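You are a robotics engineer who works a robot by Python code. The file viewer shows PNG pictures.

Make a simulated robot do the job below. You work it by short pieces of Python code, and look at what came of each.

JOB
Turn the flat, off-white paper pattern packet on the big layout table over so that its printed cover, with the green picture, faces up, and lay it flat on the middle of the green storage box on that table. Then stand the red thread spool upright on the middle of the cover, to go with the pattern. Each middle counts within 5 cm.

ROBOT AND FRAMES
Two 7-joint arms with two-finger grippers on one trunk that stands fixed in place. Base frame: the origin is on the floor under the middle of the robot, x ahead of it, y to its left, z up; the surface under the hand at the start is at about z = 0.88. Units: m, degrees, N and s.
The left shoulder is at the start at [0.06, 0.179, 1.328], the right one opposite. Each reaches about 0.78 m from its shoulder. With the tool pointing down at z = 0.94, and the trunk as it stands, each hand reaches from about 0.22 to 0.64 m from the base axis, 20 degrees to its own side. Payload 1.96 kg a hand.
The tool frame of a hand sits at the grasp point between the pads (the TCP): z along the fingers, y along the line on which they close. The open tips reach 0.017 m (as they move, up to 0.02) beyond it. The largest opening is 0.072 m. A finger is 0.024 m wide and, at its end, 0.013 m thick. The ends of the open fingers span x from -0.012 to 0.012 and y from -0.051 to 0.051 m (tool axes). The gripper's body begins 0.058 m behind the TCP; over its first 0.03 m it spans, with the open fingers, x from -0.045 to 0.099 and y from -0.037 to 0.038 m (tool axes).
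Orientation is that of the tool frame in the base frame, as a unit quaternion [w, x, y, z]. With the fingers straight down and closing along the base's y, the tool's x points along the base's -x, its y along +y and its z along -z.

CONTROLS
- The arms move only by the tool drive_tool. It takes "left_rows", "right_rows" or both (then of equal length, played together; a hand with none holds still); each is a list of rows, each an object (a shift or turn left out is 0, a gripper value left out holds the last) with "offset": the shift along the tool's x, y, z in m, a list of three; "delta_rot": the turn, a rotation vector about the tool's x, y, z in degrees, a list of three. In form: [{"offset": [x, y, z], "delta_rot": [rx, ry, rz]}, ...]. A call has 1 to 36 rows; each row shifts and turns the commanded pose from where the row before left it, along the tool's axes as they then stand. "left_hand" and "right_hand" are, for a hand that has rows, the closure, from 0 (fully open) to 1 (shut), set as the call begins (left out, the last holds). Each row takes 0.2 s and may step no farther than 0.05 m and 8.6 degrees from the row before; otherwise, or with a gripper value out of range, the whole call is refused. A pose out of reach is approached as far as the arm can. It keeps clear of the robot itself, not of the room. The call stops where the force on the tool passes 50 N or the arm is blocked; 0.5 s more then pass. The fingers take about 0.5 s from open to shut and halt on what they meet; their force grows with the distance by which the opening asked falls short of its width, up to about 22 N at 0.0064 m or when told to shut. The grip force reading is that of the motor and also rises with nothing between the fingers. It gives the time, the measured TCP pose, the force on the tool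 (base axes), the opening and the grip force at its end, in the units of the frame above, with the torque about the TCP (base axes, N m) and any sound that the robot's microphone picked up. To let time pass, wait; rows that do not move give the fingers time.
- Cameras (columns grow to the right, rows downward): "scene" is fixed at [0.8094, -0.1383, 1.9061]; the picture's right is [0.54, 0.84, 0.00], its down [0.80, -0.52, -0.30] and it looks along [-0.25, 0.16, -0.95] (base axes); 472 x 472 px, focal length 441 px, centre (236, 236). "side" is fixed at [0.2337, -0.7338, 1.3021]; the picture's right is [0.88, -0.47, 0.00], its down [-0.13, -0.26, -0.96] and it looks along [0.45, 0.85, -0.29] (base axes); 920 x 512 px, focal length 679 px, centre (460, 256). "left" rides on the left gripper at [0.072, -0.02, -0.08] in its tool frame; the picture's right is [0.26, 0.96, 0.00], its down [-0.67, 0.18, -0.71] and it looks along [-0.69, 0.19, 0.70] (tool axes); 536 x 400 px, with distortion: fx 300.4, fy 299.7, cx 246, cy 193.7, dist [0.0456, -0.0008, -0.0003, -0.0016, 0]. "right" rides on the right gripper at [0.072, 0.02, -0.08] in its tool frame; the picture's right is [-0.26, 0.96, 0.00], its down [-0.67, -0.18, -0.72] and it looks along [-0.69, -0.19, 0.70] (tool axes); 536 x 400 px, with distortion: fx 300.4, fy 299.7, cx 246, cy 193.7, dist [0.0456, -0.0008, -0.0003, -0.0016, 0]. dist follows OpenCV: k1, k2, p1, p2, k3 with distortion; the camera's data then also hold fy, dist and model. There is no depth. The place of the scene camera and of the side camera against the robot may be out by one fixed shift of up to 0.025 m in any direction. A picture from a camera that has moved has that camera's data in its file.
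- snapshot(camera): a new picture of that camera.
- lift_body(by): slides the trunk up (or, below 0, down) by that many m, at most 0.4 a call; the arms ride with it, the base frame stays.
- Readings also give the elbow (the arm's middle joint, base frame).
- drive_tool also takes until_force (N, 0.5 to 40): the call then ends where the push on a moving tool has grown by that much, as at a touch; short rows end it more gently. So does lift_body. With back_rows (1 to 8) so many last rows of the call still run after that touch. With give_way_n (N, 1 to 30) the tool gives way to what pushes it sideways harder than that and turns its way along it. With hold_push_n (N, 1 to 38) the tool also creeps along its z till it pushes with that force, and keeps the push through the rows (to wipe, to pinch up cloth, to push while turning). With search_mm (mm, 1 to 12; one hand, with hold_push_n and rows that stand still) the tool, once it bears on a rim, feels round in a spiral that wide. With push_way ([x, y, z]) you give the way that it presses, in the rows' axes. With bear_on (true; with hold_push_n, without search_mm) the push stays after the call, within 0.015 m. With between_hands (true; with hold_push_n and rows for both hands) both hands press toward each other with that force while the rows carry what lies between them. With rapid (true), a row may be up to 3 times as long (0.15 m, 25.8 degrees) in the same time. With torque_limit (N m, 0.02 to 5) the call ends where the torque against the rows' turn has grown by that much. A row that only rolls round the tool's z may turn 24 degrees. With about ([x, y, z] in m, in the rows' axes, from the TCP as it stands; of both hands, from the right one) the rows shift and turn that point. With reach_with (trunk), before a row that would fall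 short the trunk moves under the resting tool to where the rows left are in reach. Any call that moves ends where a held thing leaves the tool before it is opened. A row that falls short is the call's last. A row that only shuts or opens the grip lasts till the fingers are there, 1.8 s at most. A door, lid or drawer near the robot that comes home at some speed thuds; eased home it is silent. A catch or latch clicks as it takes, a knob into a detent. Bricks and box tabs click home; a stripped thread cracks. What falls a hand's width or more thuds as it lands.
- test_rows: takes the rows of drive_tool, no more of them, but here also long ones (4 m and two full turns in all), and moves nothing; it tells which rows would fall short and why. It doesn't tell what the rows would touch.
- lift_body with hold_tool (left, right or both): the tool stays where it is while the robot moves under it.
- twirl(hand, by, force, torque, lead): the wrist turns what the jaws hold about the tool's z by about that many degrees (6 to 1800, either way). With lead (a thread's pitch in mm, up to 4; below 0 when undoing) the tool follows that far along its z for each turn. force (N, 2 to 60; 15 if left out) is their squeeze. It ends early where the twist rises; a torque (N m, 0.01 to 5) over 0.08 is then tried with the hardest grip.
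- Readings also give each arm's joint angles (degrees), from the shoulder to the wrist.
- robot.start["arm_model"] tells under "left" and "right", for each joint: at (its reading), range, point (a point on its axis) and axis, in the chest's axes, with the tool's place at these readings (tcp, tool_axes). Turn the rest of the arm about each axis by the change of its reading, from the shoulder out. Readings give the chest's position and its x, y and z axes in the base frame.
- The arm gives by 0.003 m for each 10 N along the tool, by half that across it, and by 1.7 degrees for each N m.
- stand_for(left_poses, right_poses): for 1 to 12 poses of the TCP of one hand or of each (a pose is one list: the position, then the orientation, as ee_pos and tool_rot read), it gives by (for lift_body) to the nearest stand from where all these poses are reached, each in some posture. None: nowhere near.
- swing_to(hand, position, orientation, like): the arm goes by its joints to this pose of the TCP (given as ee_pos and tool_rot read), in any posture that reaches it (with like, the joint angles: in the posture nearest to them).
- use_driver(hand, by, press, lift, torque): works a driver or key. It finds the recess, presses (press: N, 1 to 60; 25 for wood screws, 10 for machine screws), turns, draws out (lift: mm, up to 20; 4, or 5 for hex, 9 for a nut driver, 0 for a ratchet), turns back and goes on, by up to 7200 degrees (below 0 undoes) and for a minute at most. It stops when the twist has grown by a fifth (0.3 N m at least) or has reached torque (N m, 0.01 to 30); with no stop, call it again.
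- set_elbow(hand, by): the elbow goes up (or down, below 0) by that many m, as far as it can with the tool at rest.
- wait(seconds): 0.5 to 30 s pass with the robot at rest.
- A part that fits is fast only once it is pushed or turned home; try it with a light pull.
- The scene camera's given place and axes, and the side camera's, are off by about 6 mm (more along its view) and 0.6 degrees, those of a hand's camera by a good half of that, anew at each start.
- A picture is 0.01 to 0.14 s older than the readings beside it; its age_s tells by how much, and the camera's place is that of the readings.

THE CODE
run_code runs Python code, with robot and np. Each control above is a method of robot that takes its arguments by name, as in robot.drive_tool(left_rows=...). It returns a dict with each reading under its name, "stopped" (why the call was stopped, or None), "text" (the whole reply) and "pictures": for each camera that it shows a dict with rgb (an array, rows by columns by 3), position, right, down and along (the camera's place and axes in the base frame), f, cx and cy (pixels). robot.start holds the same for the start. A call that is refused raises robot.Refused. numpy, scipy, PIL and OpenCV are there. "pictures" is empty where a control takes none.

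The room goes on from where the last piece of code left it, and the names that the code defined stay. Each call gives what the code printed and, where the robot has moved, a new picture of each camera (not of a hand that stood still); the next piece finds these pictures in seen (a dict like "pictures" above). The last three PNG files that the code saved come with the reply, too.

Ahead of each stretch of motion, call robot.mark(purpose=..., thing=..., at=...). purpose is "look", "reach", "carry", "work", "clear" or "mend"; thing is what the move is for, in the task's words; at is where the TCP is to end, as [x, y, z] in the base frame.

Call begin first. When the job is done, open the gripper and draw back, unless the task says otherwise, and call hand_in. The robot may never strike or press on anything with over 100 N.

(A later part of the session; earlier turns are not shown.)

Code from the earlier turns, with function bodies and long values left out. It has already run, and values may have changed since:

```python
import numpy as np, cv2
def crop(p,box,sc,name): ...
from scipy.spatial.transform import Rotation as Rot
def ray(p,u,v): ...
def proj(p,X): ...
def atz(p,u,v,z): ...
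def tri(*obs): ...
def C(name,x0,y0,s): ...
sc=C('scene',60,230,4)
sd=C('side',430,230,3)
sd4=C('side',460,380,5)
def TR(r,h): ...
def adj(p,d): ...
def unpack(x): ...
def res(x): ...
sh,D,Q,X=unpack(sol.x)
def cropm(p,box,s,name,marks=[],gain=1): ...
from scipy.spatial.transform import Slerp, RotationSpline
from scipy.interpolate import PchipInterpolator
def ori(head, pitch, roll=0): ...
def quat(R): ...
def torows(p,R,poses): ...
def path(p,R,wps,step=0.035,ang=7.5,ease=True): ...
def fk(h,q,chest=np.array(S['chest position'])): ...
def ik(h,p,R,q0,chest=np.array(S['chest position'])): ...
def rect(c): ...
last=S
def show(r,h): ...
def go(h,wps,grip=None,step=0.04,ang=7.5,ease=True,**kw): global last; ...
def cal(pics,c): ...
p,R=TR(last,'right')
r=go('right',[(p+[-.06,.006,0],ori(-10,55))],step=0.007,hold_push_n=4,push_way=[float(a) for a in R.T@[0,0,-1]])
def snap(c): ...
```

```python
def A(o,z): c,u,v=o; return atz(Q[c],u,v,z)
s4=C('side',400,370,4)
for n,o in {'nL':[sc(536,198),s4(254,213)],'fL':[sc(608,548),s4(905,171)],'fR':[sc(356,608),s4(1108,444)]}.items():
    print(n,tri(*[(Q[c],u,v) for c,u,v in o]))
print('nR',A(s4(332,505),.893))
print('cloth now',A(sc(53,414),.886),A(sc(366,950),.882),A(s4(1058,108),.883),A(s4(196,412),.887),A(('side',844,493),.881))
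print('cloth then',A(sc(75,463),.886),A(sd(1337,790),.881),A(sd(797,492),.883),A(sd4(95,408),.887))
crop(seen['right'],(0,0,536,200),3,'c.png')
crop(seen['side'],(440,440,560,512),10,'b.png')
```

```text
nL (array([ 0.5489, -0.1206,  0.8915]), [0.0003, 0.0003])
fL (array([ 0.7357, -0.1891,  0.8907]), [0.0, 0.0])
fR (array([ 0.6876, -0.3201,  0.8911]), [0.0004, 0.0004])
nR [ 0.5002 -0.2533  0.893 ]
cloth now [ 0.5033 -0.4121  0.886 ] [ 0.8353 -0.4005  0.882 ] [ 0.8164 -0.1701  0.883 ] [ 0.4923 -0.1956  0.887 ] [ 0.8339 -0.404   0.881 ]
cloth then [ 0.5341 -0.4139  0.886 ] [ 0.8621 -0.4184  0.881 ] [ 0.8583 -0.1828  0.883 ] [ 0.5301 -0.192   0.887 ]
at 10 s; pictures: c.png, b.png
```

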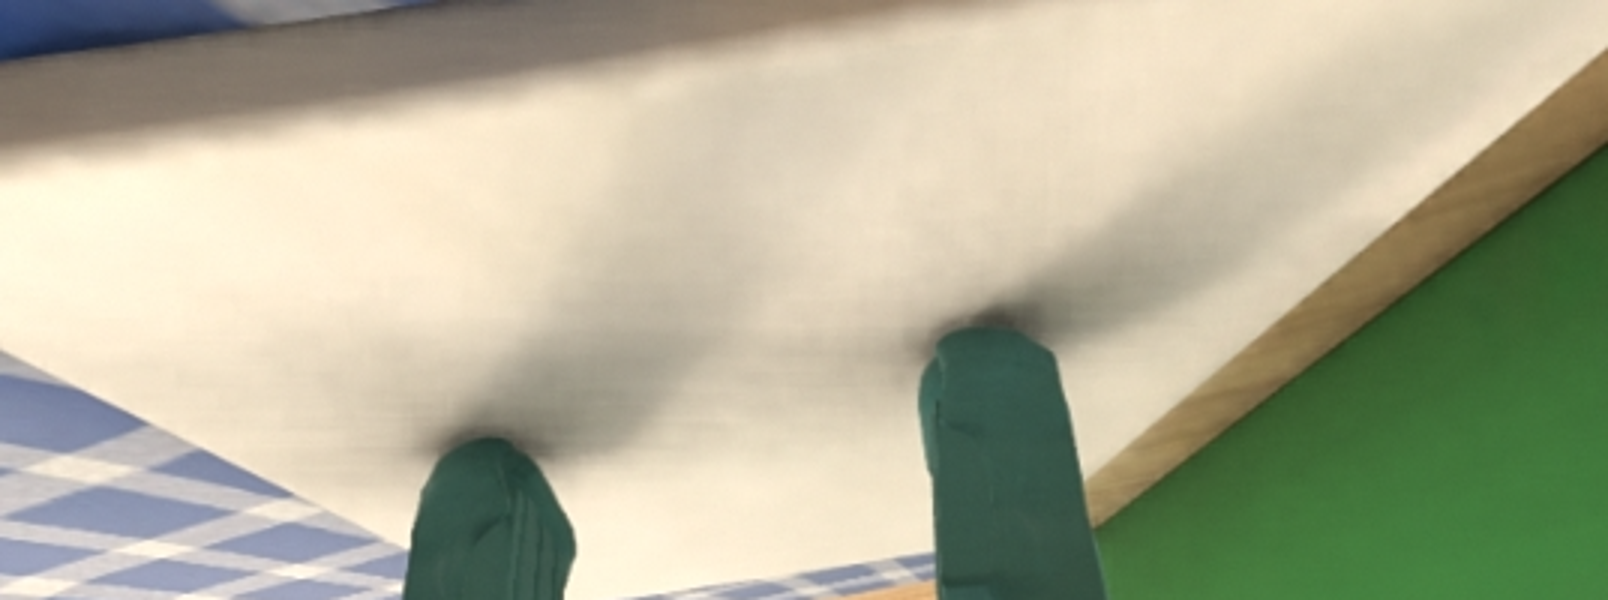

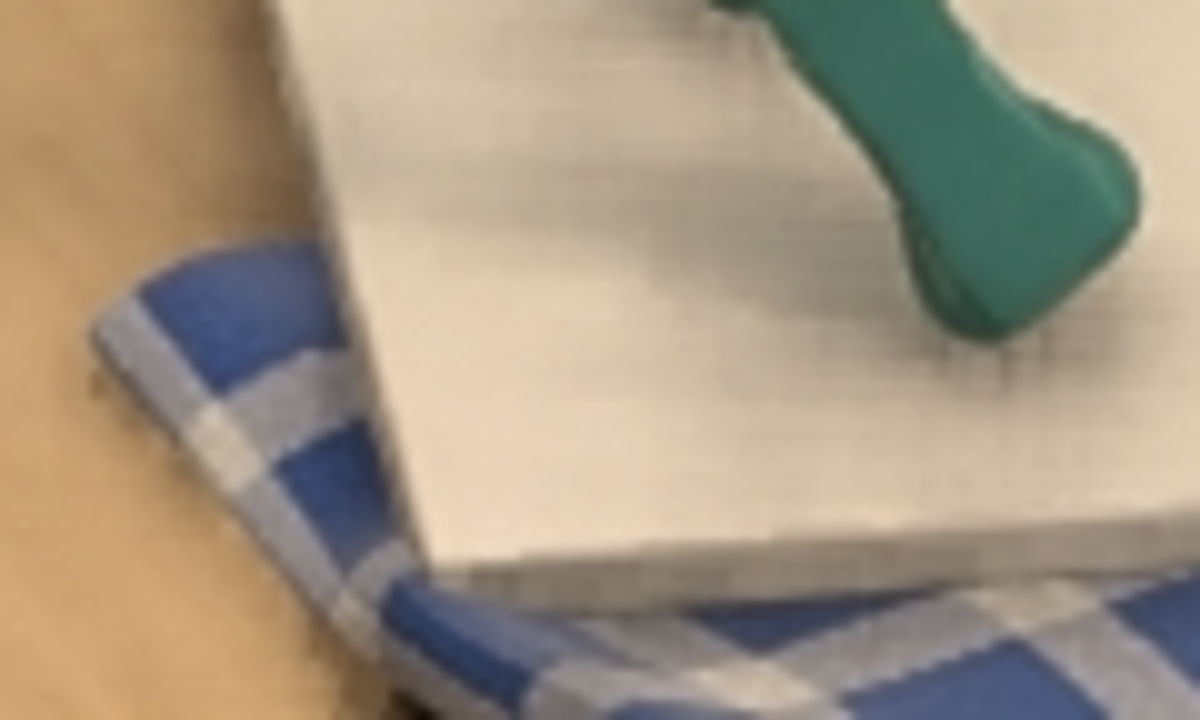

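```python
pl,Rl=TR(last,'left'); p,R=TR(last,'right')
def un(h): return np.array([np.cos(np.radians(h)),np.sin(np.radians(h)),0])
for a in (45,48,52):
  for hd in (-20,-30):
    print('L touch',a,hd,robot.test_rows(left_rows=torows(pl,Rl,[([.54,-.1,1.08],ori(hd,a+10)),([.592,-.192,.912],ori(hd,a)),([.465,-.145,.908],ori(hd,a))]),right_rows=torows(p,R,[([.65,-.365,.906],ori(-17,55))]*3))['text'])
for sgn in (1,-1):
  for hd in (-20,-30,-40):
    g=np.array([.413,-.146,.885])
    W=[([.54,-.1,1.08],ori(-25,58)),([.58,-.18,.912],ori(-25,48)),([.465,-.145,.908],ori(-25,48)),(g-.02*un(hd)+[0,0,.06],ori(hd,25,45*sgn)),(g-.045*un(hd),ori(hd,0,90*sgn)),(g,ori(hd,0,90*sgn)),([.44,-.1,1.06],ori(hd,0,0)),([.60,.013,1.025],ori(-17+(-20-hd),0,-90*sgn)),([.64,.0,1.06],ori(-17,10,-90*sgn))]
    print('L',sgn,hd,robot.test_rows(left_rows=torows(pl,Rl,W),right_rows=torows(p,R,[([.65,-.365,.906],ori(-17,55))]*len(W)))['text'])
for hd in (0,-8,-15):
    g=np.array([.413,-.146,.885]);sgn=1
    W=[([.65,-.365,.906],ori(-17,55)),(g-.02*un(hd)+[0,0,.08],ori(hd,25,45*sgn)),(g-.045*un(hd),ori(hd,0,90*sgn)),(g,ori(hd,0,90*sgn))]
    print('R',hd,robot.test_rows(right_rows=torows(p,R,W))['text'])
for uv in [(47,357),(68,389),(91,432),(8,383)]: print('labeler',atz(Q['scene'],*uv,.885),atz(Q['scene'],*uv,.93))
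```

```text
L touch 45 -20 left hand would fall short: row 2 (row 2: the arm would meet the robot's body; short by 0.014 m and 1.0 degrees; another posture of the arm reaches the last pose; with reach_with the robot looks for a place from which the rows are in reach)
L touch 45 -30 left hand would fall short: row 2 (row 2: the arm is stretched; short by 0.006 m and 0.0 degrees; another posture of the arm reaches the last pose; with reach_with the robot looks for a place from which the rows are in reach)
L touch 48 -20 left hand would fall short: row 2 (row 2: the arm would meet the robot's body; short by 0.016 m and 1.0 degrees; another posture of the arm reaches the last pose; with reach_with the robot looks for a place from which the rows are in reach)
L touch 48 -30 left hand would fall short: row 2 (row 2: the arm is stretched; short by 0.009 m and 0.0 degrees; another posture of the arm reaches the last pose; with reach_with the robot looks for a place from which the rows are in reach)
L touch 52 -20 left hand would fall short: row 2 (row 2: the arm is stretched; short by 0.02 m and 1.0 degrees; another posture of the arm reaches the last pose; with reach_with the robot looks for a place from which the rows are in reach)
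L touch 52 -30 left hand would fall short: row 2 (row 2: the arm would meet the robot's body; short by 0.015 m and 1.0 degrees; another posture of the arm reaches the last pose; with reach_with the robot looks for a place from which the rows are in reach)
L 1 -20 left hand would fall short: row 4, 5, 6, 7 (row 4: the arm would meet the other arm; short by 0.032 m and 19.0 degrees; another posture of the arm reaches the last pose; with reach_with the robot looks for a place from which the rows are in reach)
L 1 -30 left hand would fall short: row 4, 5, 6, 7 (row 4: the arm would meet the other arm; short by 0.021 m and 15.0 degrees; another posture of the arm reaches the last pose; with reach_with the robot looks for a place from which the rows are in reach)
L 1 -40 left hand would fall short: row 5, 6 (row 5: the arm would meet the robot's body; short by 0.042 m and 34.0 degrees; another posture of the arm reaches the last pose; with reach_with the robot looks for a place from which the rows are in reach)
L -1 -20 left hand would fall short: row 5, 6, 7 (row 5: the arm would meet the robot's body; short by 0.018 m and 15.0 degrees; another posture of the arm reaches the last pose; with reach_with the robot looks for a place from which the rows are in reach)
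L -1 -30 left hand would fall short: row 5, 6, 7 (row 5: the arm would meet the robot's body; short by 0.014 m and 12.0 degrees; another posture of the arm reaches the last pose; with reach_with the robot looks for a place from which the rows are in reach)
L -1 -40 left hand would fall short: row 5, 6 (row 5: the arm would meet the robot's body; short by 0.008 m and 7.0 degrees; another posture of the arm reaches the last pose; with reach_with the robot looks for a place from which the rows are in reach)
R 0 every row is in reach
R -8 right hand would fall short: row 3, 4 (row 3: the arm would meet the robot's body; short by 0.005 m and 3.0 degrees; another posture of the arm reaches the last pose; with reach_with the robot looks for a place from which the rows are in reach)
R -15 right hand would fall short: row 3 (row 3: the arm would meet the robot's body; short by 0.007 m and 4.0 degrees; the last pose is in reach with the trunk moved by -0.05 m; with reach_with the robot looks for a place from which the rows are in reach)
labeler [ 0.5184 -0.484   0.885 ] [ 0.5304 -0.4688  0.93  ]
labeler [ 0.6044 -0.4751  0.885 ] [ 0.6125 -0.4603  0.93  ]
labeler [ 0.7082 -0.473   0.885 ] [ 0.7117 -0.4583  0.93  ]
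labeler [ 0.5213 -0.5796  0.885 ] [ 0.5331 -0.5601  0.93  ]
at 10 s; pictures: scene, side
```

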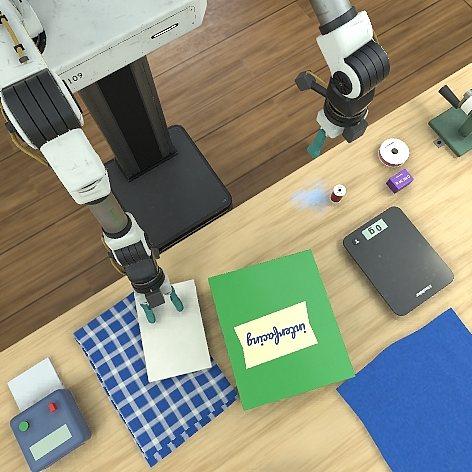

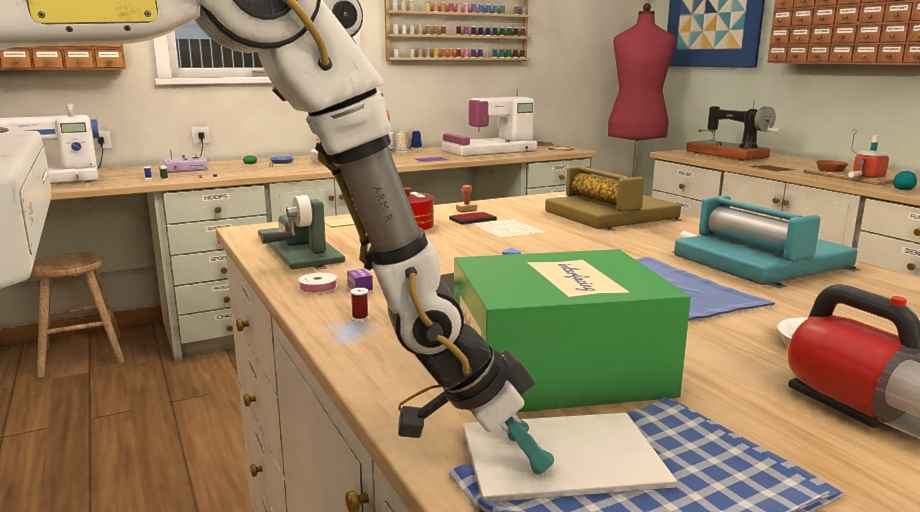

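```python
for dz in (.07,.1):
  Z=np.array([0,0,dz])
  for a,hd in ((50,-22),(50,-30)):
    print('L touch',dz,a,hd,robot.test_rows(left_rows=torows(pl,Rl,[([.52,0,1.12]+Z,ori(hd,a+20)),([.54,-.15,1.0]+Z,ori(hd,a+5)),([.592,-.207,.912]+Z,ori(hd,a)),([.53,-.2,.91]+Z,ori(hd+5,a)),([.47,-.195,.908]+Z,ori(hd+10,a))]),right_rows=torows(p,R,[([.65,-.365,.906]+Z,ori(-17,55))]*5))['text'])
  for hd,y in ((0,-.16),(0,-.19),(-8,-.19),(8,-.19)):
    g=np.array([.415,y,.885])+Z;sgn=1
    W=[([.65,-.365,.906]+Z,ori(-17,55)),(g-.0*un(hd)+[0,0,.08],ori(hd,25,45*sgn)),(g-.045*un(hd),ori(hd,0,90*sgn)),(g,ori(hd,0,90*sgn)),(g+[0.02,0,.08],ori(hd,0,70)),([.46,-.17,1.08]+Z,ori(-5,0,0)),([.60,.013,1.025]+Z,ori(-22,0,-90*sgn)),([.64,.0,1.06]+Z,ori(-17,10,-90*sgn))]
    print('R',dz,hd,y,robot.test_rows(right_rows=torows(p,R,W))['text'])
```

```text
L touch 0.07 50 -22 every row is in reach
L touch 0.07 50 -30 every row is in reach
R 0.07 0 -0.16 every row is in reach
R 0.07 0 -0.19 every row is in reach
R 0.07 -8 -0.19 every row is in reach
R 0.07 8 -0.19 every row is in reach
L touch 0.1 50 -22 every row is in reach
L touch 0.1 50 -30 every row is in reach
R 0.1 0 -0.16 every row is in reach
R 0.1 0 -0.19 every row is in reach
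R 0.1 -8 -0.19 every row is in reach
R 0.1 8 -0.19 every row is in reach
at 10 s; pictures: scene, side
```

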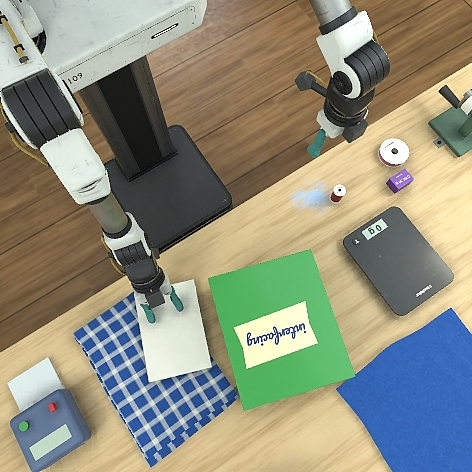

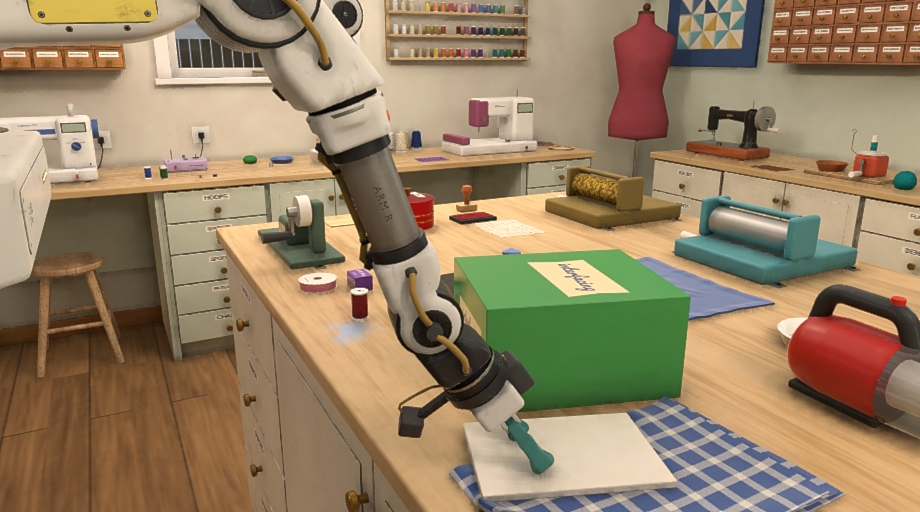

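```python
def pathn(p,R,wps,n,step=0.04,ang=7.5):
    ps=[np.array(p,float)]+[np.array(w[0],float) for w in wps]; Rs=[R]+[w[1] for w in wps]
    t=[0]
    for i in range(1,len(ps)):
        t.append(t[-1]+max(np.linalg.norm(ps[i]-ps[i-1])/step,np.degrees(Rot.from_matrix(Rs[i-1].T@Rs[i]).magnitude())/ang,1e-3))
    fp=PchipInterpolator(t,np.array(ps)); fr=Slerp(t,Rot.from_matrix(np.array(Rs)))
    w=np.ones(n); w[0]=.55; w[-1]=.45
    s=np.minimum(np.cumsum(w)/w.sum()*t[-1],t[-1])
    return [(fp(a),fr(a).as_matrix()) for a in s]
def rows2(wl,wr,step=0.04,ang=7.5):
    a,A_=TR(last,'left'); b,B_=TR(last,'right')
    n=max(len(path(a,A_,wl,step,ang)),len(path(b,B_,wr,step,ang)))
    return dict(left_rows=torows(a,A_,pathn(a,A_,wl,n,step,ang)),right_rows=torows(b,B_,pathn(b,B_,wr,n,step,ang)))
def oriL(hd,a=50,t=2.5): return Rot.from_rotvec(-np.radians(t)*un(hd)).as_matrix()@ori(hd,a)
rw=rows2([([.53,0,1.13],ori(-12,70)),([.565,-.155,1.07],oriL(-21,54)),([.608,-.199,1.034],oriL(-23))],
         [([.58,-.218,.95],ori(-11,55)),([.63,-.31,1.015],ori(-15,53)),([.675,-.357,1.028],ori(-16,52))])
t=robot.test_rows(**rw)['text']; print(t,len(rw['left_rows']))
if t.startswith('every'):
    robot.mark(purpose='mend',thing='checked cloth under the packet',at=[.675,-.357,.905])
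    last=robot.drive_tool(**rw,left_hand=0.3,right_hand=0.55); show(last,'left'); show(last,'right')
    zl=last['left_ee_pos'][2]
    last=robot.lift_body(by=-0.11); show(last,'left'); show(last,'right')
```

```text
every row is in reach 13
t 13.4 stop None pos [ 0.6111 -0.2006  1.0325] z [ 0.579 -0.28  -0.766] y [ 0.39   0.92  -0.041] F [-0.3, 1.0, -0.2] T [-0.02, -0.02, 0.03] gap 0.0504 0.1 q [-39.7, 81.4, -7.6, 44.9, -9.0, 14.9, 27.0] chest [0.0037, -0.002, 1.3273]
t 13.4 stop None pos [ 0.6752 -0.3578  1.0245] z [ 0.594 -0.16  -0.788] y [0.268 0.963 0.006] F [0.4, 0.1, -0.6] T [0.03, 0.01, 0.04] gap 0.032 0.0 q [15.9, 75.0, -0.7, 58.4, 6.9, 8.5, -6.6] chest [0.0037, -0.002, 1.3273]
t 15.5 stop None pos [ 0.6109 -0.1999  0.9239] z [ 0.579 -0.28  -0.766] y [ 0.39   0.92  -0.041] F [0.1, -1.0, -0.5] T [0.01, 0.0, 0.0] gap 0.0504 0.0 q [-39.6, 81.1, -7.3, 45.3, -10.0, 14.8, 27.7] chest [0.004, -0.0004, 1.217]
t 15.5 stop None pos [ 0.6737 -0.3567  0.9142] z [ 0.596 -0.164 -0.786] y [0.269 0.963 0.003] F [0.0, 0.1, -0.2] T [0.0, -0.02, -0.01] gap 0.032 0.1 q [15.8, 74.8, -1.0, 58.6, 8.0, 8.5, -7.5] chest [0.004, -0.0004, 1.217]
at 15 s; pictures: scene, right, left, side
```

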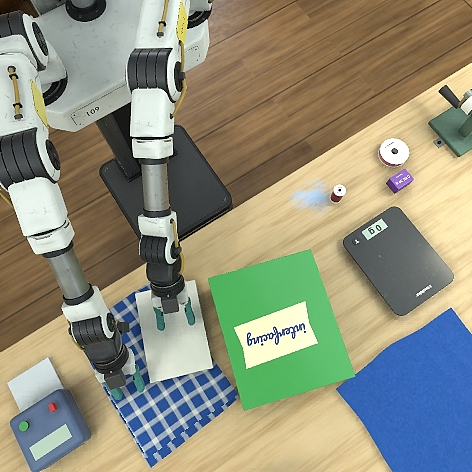

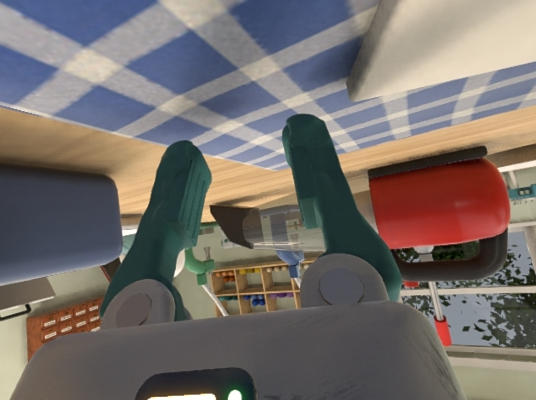

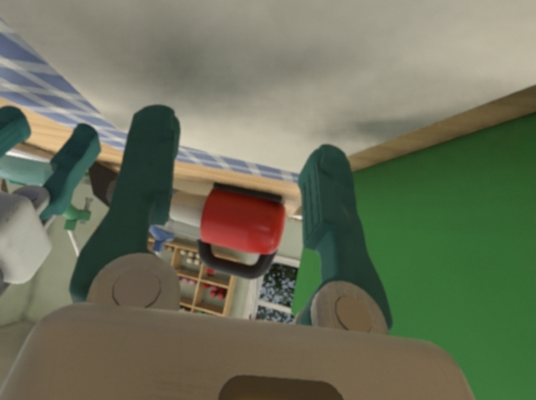

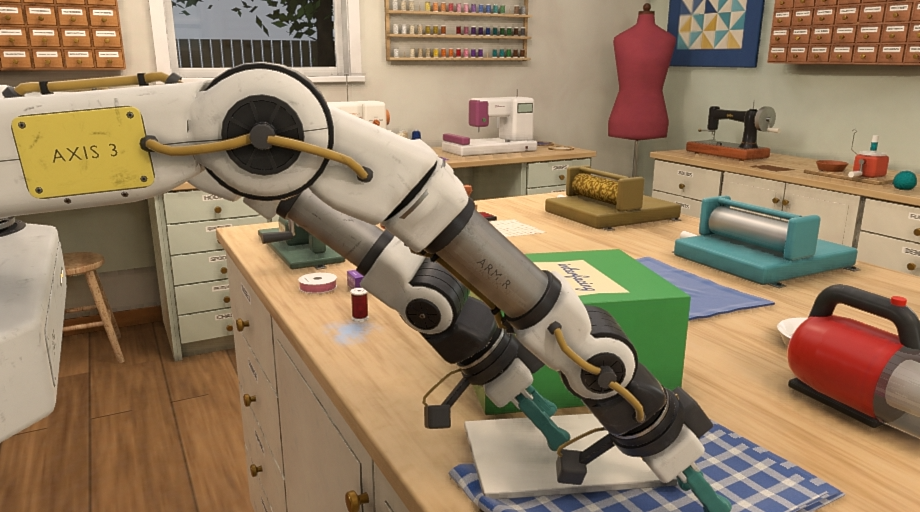

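```python
def dn(R): return [float(a) for a in R.T@[0,0,-1]]
p,R=TR(last,'right')
rows=torows(p,R,[(p+[0,0,-z],R) for z in (.003,.006,.008,.008,.008,.008)])
last=robot.drive_tool(right_rows=rows,hold_push_n=12,push_way=dn(R),bear_on=True); show(last,'right')
robot.mark(purpose='work',thing='paper pattern packet',at=[.48,-.18,.909])
p,R=TR(last,'left')
rows=torows(p,R,[(p+[0,0,-z],R) for z in (.004,.008,.0105,.0105,.0105)]+[(p+[0,0,-.0105]-d*un(-16),R) for d in (.003,.008,.014,.02,.026,.032,.037,.04)])
last=robot.drive_tool(left_rows=rows,hold_push_n=9,push_way=dn(R)); show(last,'left'); show(last,'right')
crop(snap('side'),(400,370,720,512),4,'b.png')
crop(snap('scene'),(60,230,380,472),4,'a.png')
```

```text
t 16.8 stop None pos [ 0.6758 -0.3572  0.9033] z [ 0.6   -0.17  -0.782] y [ 0.27   0.963 -0.002] F [-0.6, -0.1, 13.8] T [-0.21, 0.03, 0.02] gap 0.032 0.0 q [15.4, 77.7, -1.6, 55.8, 8.0, 8.0, -7.2] chest [0.0018, 0.0006, 1.2177]
t 19.8 stop None pos [ 0.5723 -0.1883  0.9118] z [ 0.583 -0.286 -0.761] y [ 0.392  0.919 -0.046] F [2.7, 0.4, 7.4] T [-0.1, -0.03, -0.01] gap 0.0504 0.0 q [-45.4, 74.6, -12.9, 62.8, -8.7, 4.2, 32.6] chest [0.0017, 0.0006, 1.2177]
t 19.8 stop None pos [ 0.6756 -0.3571  0.9034] z [ 0.599 -0.167 -0.784] y [ 0.267  0.964 -0.001] F [0.5, -0.4, 10.9] T [-0.19, -0.02, 0.07] gap 0.032 0.1 q [15.6, 77.6, -1.3, 55.8, 7.9, 8.1, -7.3] chest [0.0017, 0.0006, 1.2177]
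at 20 s; pictures: scene, right, left, side, b.png, a.png
```

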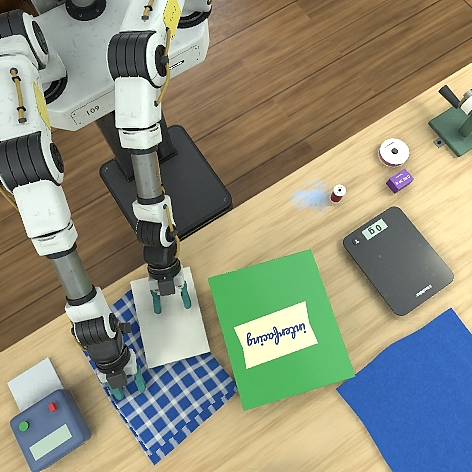

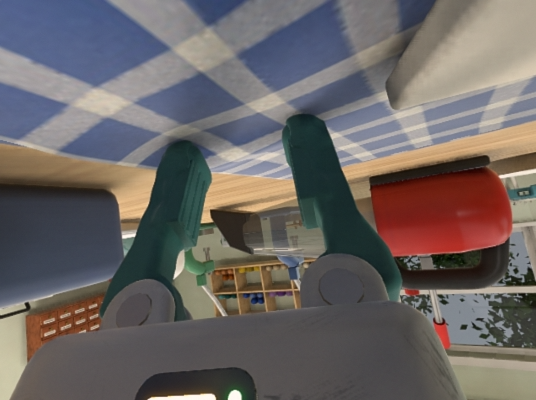

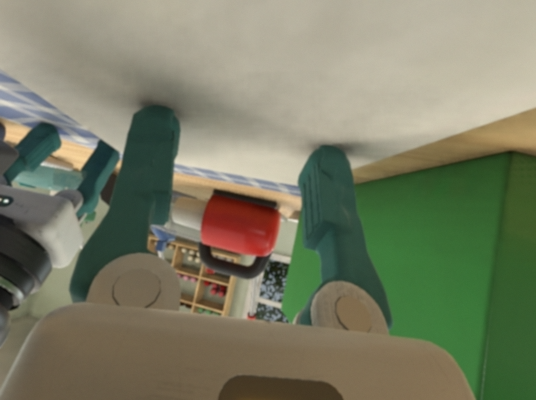

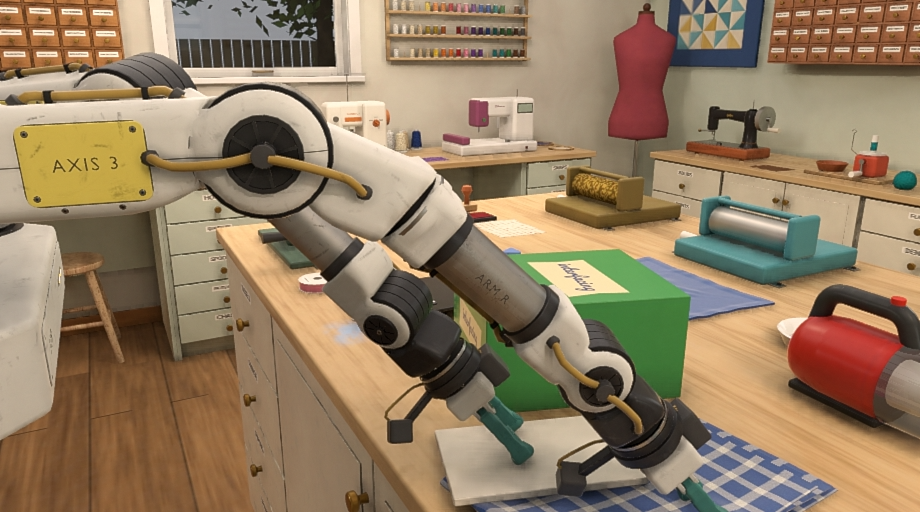

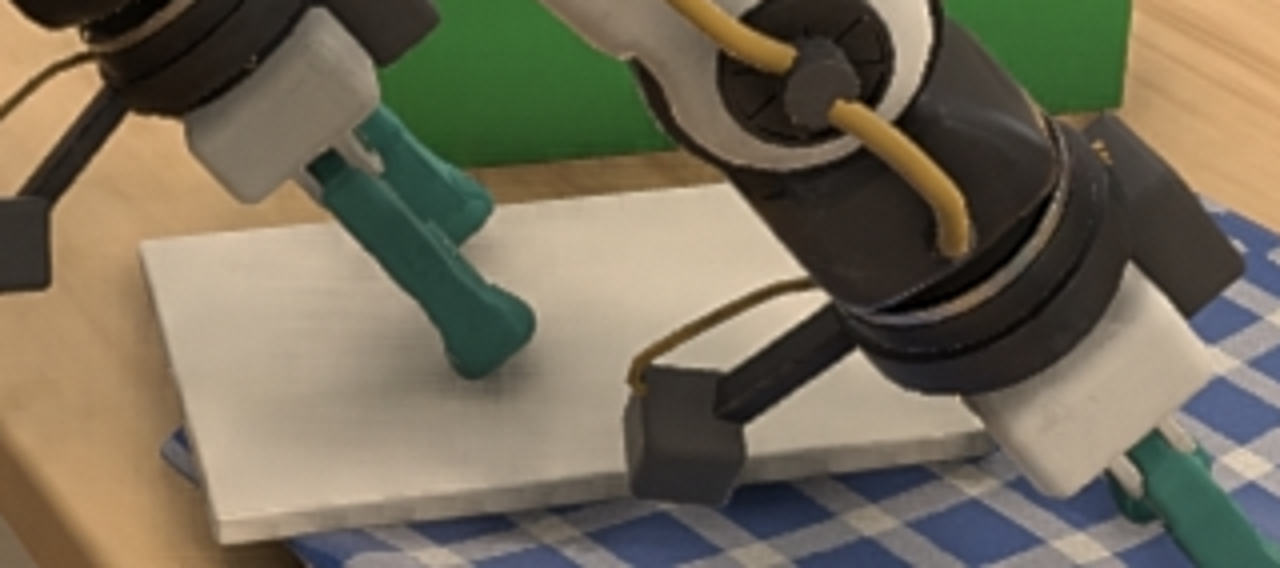

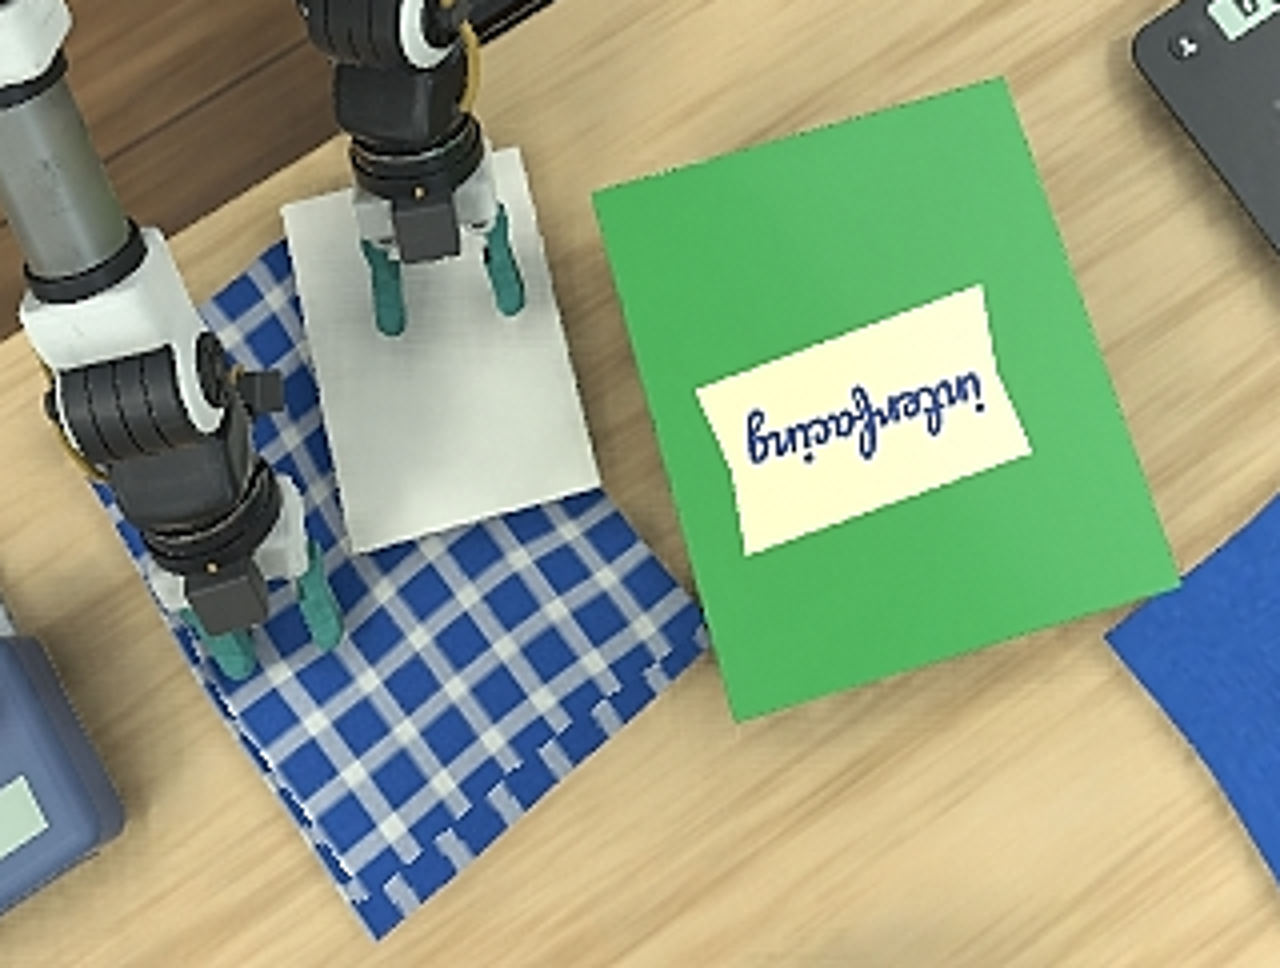

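```python
def T(*o): return tri(*[(Q[c],u,v) for c,u,v in o])
nL=T(sc(517,148),s4(139,243)); nR=T(sc(282,208),s4(218,522)); print(nL,nR)
pk=np.array([nR[0],nL[0],A(sc(602,486),.89),A(sc(353,554),.894)]); print(pk,rect(pk))
print('cloth',A(sc(377,941),.882),A(s4(162,452),.885),A(('side',837,490),.881))
p,R=TR(last,'left')
W=[([.53,-.184,p[2]-.001],oriL(-18,50,2)),([.482,-.183,p[2]-.002],oriL(-12,50,1))]
print(robot.test_rows(left_rows=torows(p,R,path(p,R,W,0.007)))['text'])
```

```text
(array([ 0.5156, -0.1137,  0.8869]), [0.0004, 0.0004]) (array([ 0.473 , -0.2461,  0.8926]), [0.0002, 0.0002])
[[ 0.473  -0.2461  0.8926]
 [ 0.5156 -0.1137  0.8869]
 [ 0.7061 -0.1744  0.89  ]
 [ 0.6625 -0.3068  0.894 ]] (array([ 0.5893, -0.2102,  0.8909]), array([ 0.4943, -0.1799,  0.8898]), np.float64(-17.715292342788697), np.float64(0.1994288071014961), np.float64(0.13926654722464288))
cloth [ 0.8348 -0.3937  0.882 ] [ 0.478  -0.2045  0.885 ] [ 0.8323 -0.3976  0.881 ]
every row is in reach
at 20 s; pictures: scene, side
```

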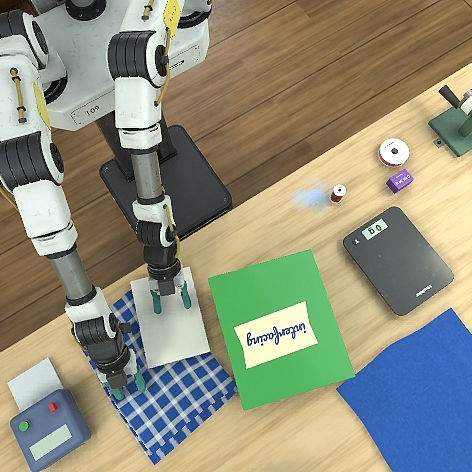

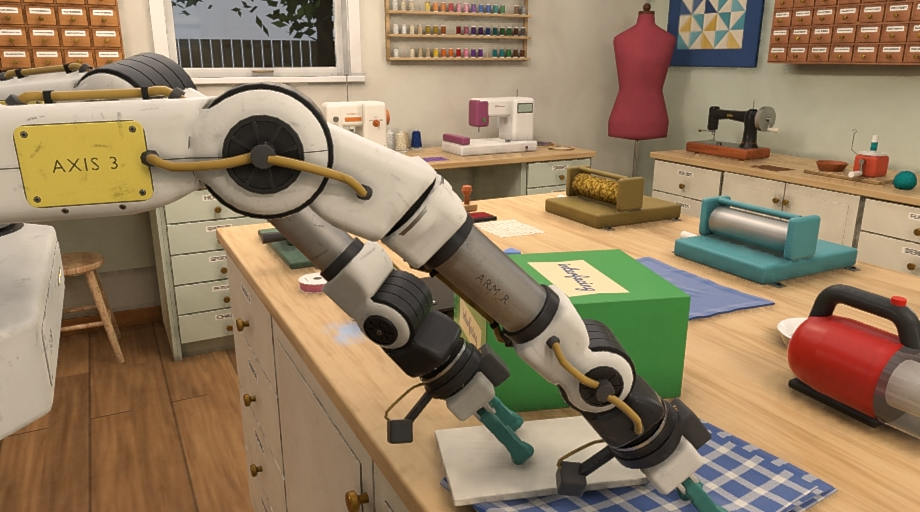

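```python
p,R=TR(last,'left')
r=go('left',[([.558,-.184,p[2]],oriL(-22,50,3.8)),([.474,-.162,p[2]-.001],oriL(-15,50,3.8))],step=0.007,hold_push_n=8,push_way=dn(R)); show(last,'right')
crop(snap('side'),(330,370,650,512),4,'b.png')
crop(snap('scene'),(60,200,380,472),4,'a.png')
```

```text
t 23.6 stop None pos [ 0.4738 -0.1621  0.9126] z [ 0.611 -0.208 -0.764] y [ 0.259  0.964 -0.056] F [2.2, 0.2, 6.5] T [0.1, -0.08, -0.09] gap 0.0504 0.2 q [-68.8, 66.0, -28.9, 92.7, 6.3, -6.7, 43.2] chest [-0.0003, -0.0016, 1.2174]
t 23.6 stop None pos [ 0.6756 -0.3571  0.9034] z [ 0.6   -0.169 -0.782] y [ 0.268  0.963 -0.003] F [-0.3, 0.3, 12.1] T [-0.21, 0.0, 0.03] gap 0.032 0.1 q [15.5, 77.8, -1.5, 55.6, 7.9, 8.1, -7.2] chest [-0.0003, -0.0016, 1.2174]
at 24 s; pictures: scene, left, side, b.png, a.png
```

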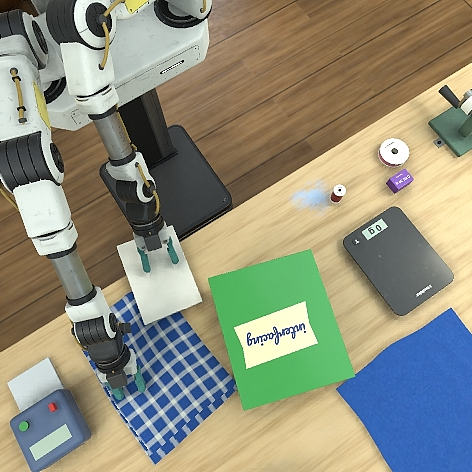

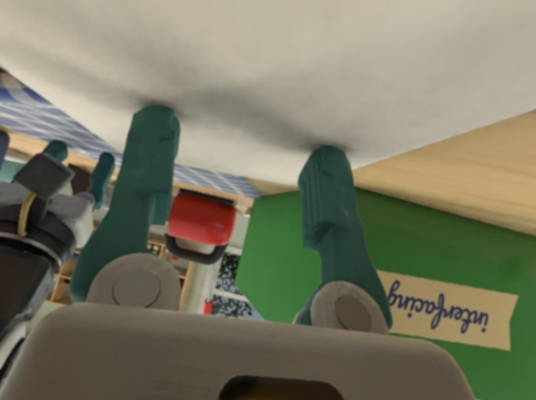

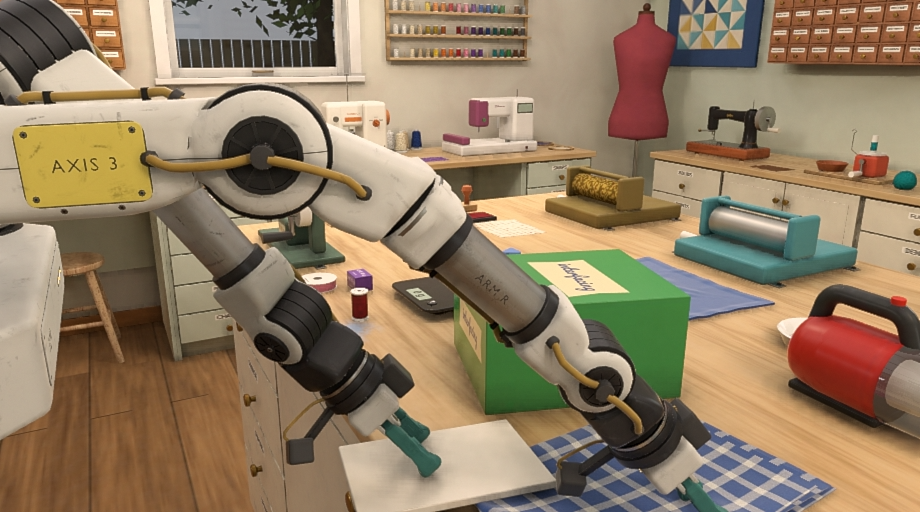

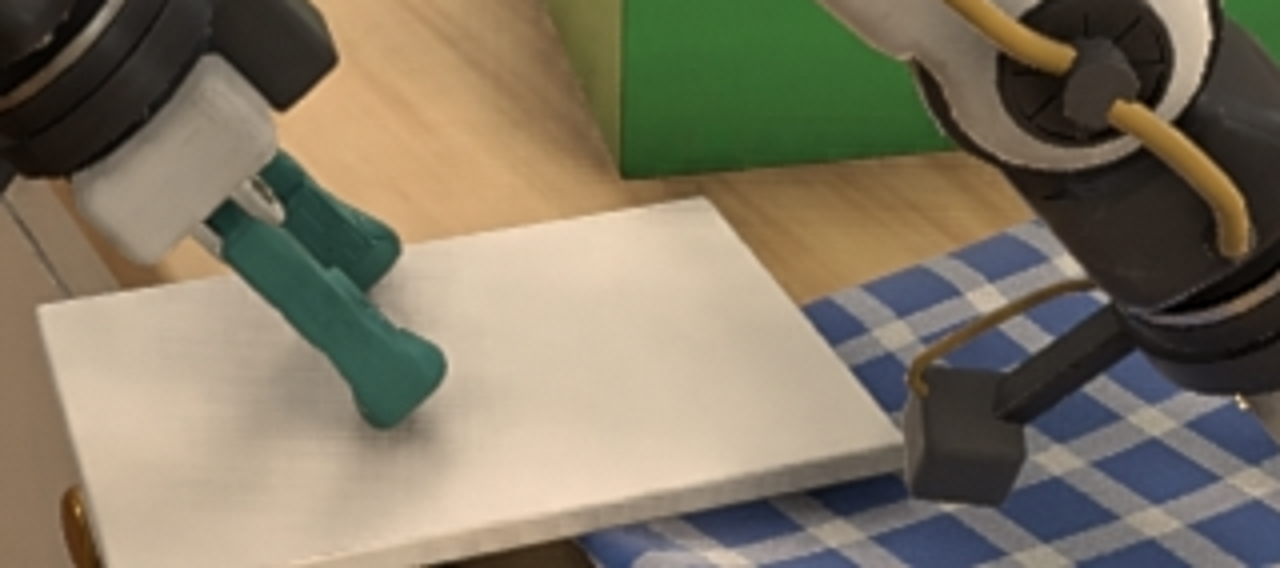

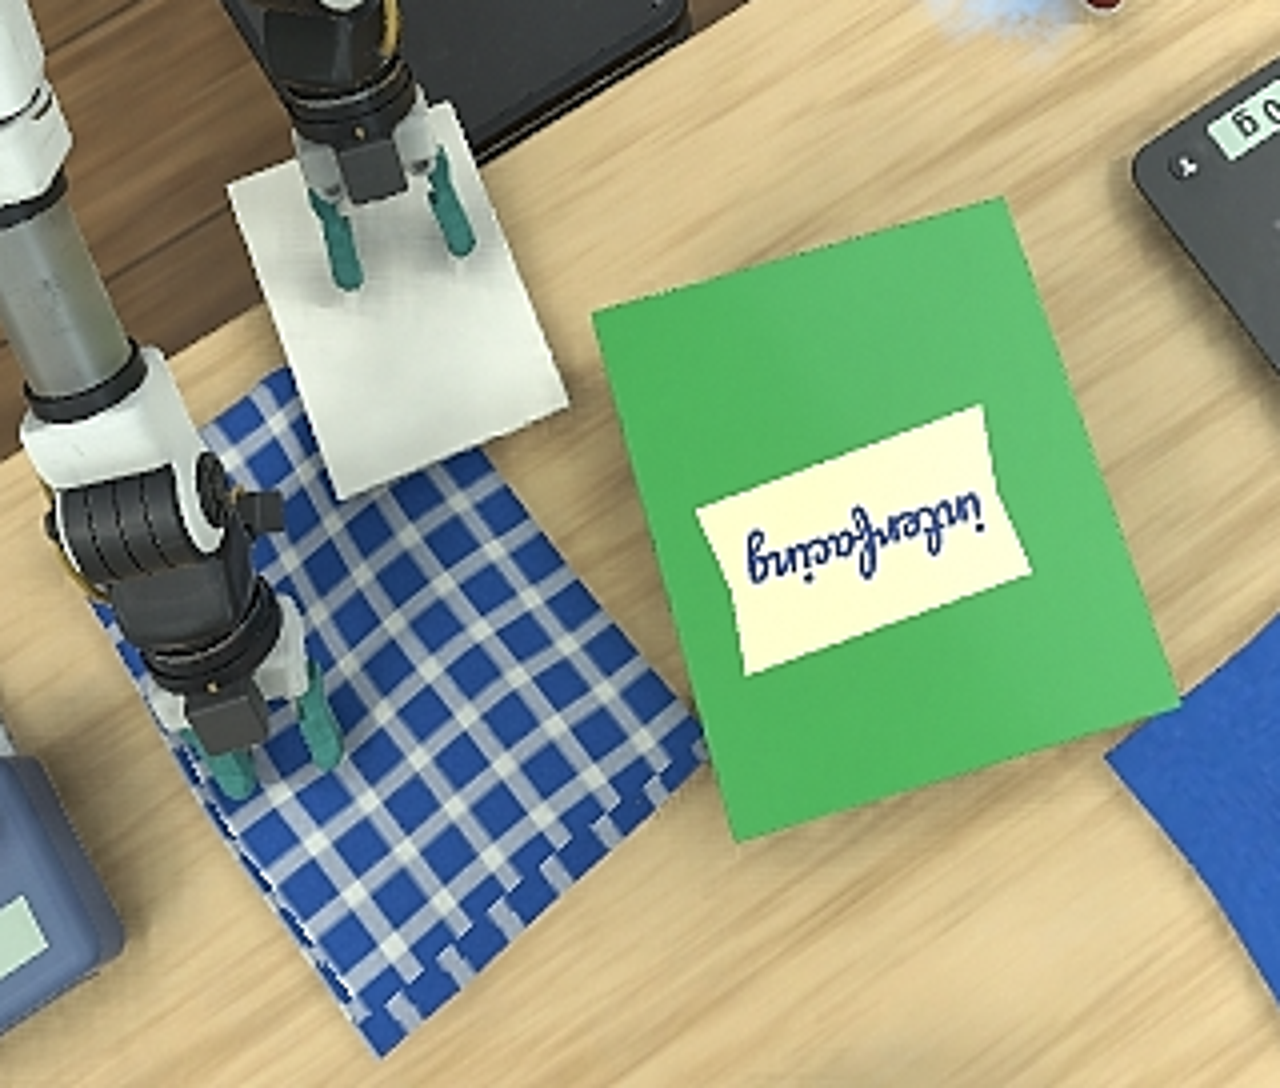

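```python
s5=C('side',330,370,4); sc5=C('scene',60,200,4)
nL=T(sc5(449,100),s5(37,306)); fL=T(sc5(570,405),s5(705,197)); print(nL,fL)
pk=np.array([A(sc5(227,186),.895),nL[0],fL[0],A(sc5(340,500),.895)]); print(pk,rect(pk))
now=np.array([A(sc5(382,1057),.882),A(sc5(708,757),.882),A(sc5(484,447),.884),A(sc5(697,712),.884),A(sc5(284,367),.886),A(sc5(201,431),.886)])
then=np.array([A(sd(1337,790),.881),A(sc(738,750),.882),A(sc(480,323),.884),A(sc(682,658),.884),A(sc(430,240),.886),A(sc(75,463),.886)])
print(now);print(then)
for M in (now,then): print([np.degrees(np.arctan2(*(M[i+1]-M[i])[[1,0]])).round(1) for i in (0,2,4)])
```

```text
(array([ 0.4057, -0.0946,  0.8879]), [0.001, 0.001]) (array([ 0.6017, -0.1306,  0.8877]), [0.0001, 0.0001])
[[ 0.3813 -0.2317  0.895 ]
 [ 0.4057 -0.0946  0.8879]
 [ 0.6017 -0.1306  0.8877]
 [ 0.5775 -0.2663  0.895 ]] (array([ 0.4915, -0.1808,  0.8914]), array([ 0.3935, -0.1632,  0.8914]), np.float64(-10.19974584880746), np.float64(0.19925136572011826), np.float64(0.13875211833552953))
[[ 0.8345 -0.3906  0.882 ]
 [ 0.804  -0.1688  0.882 ]
 [ 0.5944 -0.1841  0.884 ]
 [ 0.7813 -0.1611  0.884 ]
 [ 0.4918 -0.257   0.886 ]
 [ 0.498  -0.3148  0.886 ]]
[[ 0.8621 -0.4184  0.881 ]
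 [ 0.8603 -0.1866  0.882 ]
 [ 0.5912 -0.1849  0.884 ]
 [ 0.8053 -0.1863  0.884 ]
 [ 0.5347 -0.1844  0.886 ]
 [ 0.5341 -0.4139  0.886 ]]
[np.float64(97.8), np.float64(7.0), np.float64(-83.9)]
[np.float64(90.4), np.float64(-0.4), np.float64(-90.2)]
at 24 s; pictures: none, as the robot has not moved
```

```python
p,R=TR(last,'right')
W=[(p+[.034,-.014,0],oriL(-23,48.5,0.7))]
t=robot.test_rows(right_rows=torows(p,R,path(p,R,W,0.005)))['text'];print(t)
if t.startswith('every'):
    robot.mark(purpose='mend',thing='checked cloth under the packet',at=[float(a) for a in W[0][0]])
    r=go('right',W,step=0.005,hold_push_n=12,push_way=dn(R)); show(last,'left')
    crop(snap('side'),(330,370,650,512),4,'b.png')
    crop(snap('scene'),(60,200,380,472),4,'a.png')
```

```text
every row is in reach
t 29.2 stop None pos [ 0.7082 -0.3703  0.9037] z [ 0.6   -0.266 -0.755] y [ 0.395  0.919 -0.01 ] F [-4.9, 2.0, 11.6] T [-0.12, 0.06, -0.02] gap 0.0316 0.0 q [9.7, 91.3, -17.0, 31.2, 11.3, 18.1, 10.4] chest [0.0005, 0.0001, 1.2164]
t 29.2 stop None pos [ 0.4733 -0.1622  0.9125] z [ 0.607 -0.21  -0.767] y [ 0.259  0.964 -0.059] F [0.5, 0.4, 6.2] T [0.13, -0.09, -0.04] gap 0.0504 0.8 q [-68.4, 66.0, -28.6, 92.7, 6.2, -6.9, 43.1] chest [0.0005, 0.0001, 1.2164]
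at 30 s; pictures: scene, right, side, b.png, a.png
```

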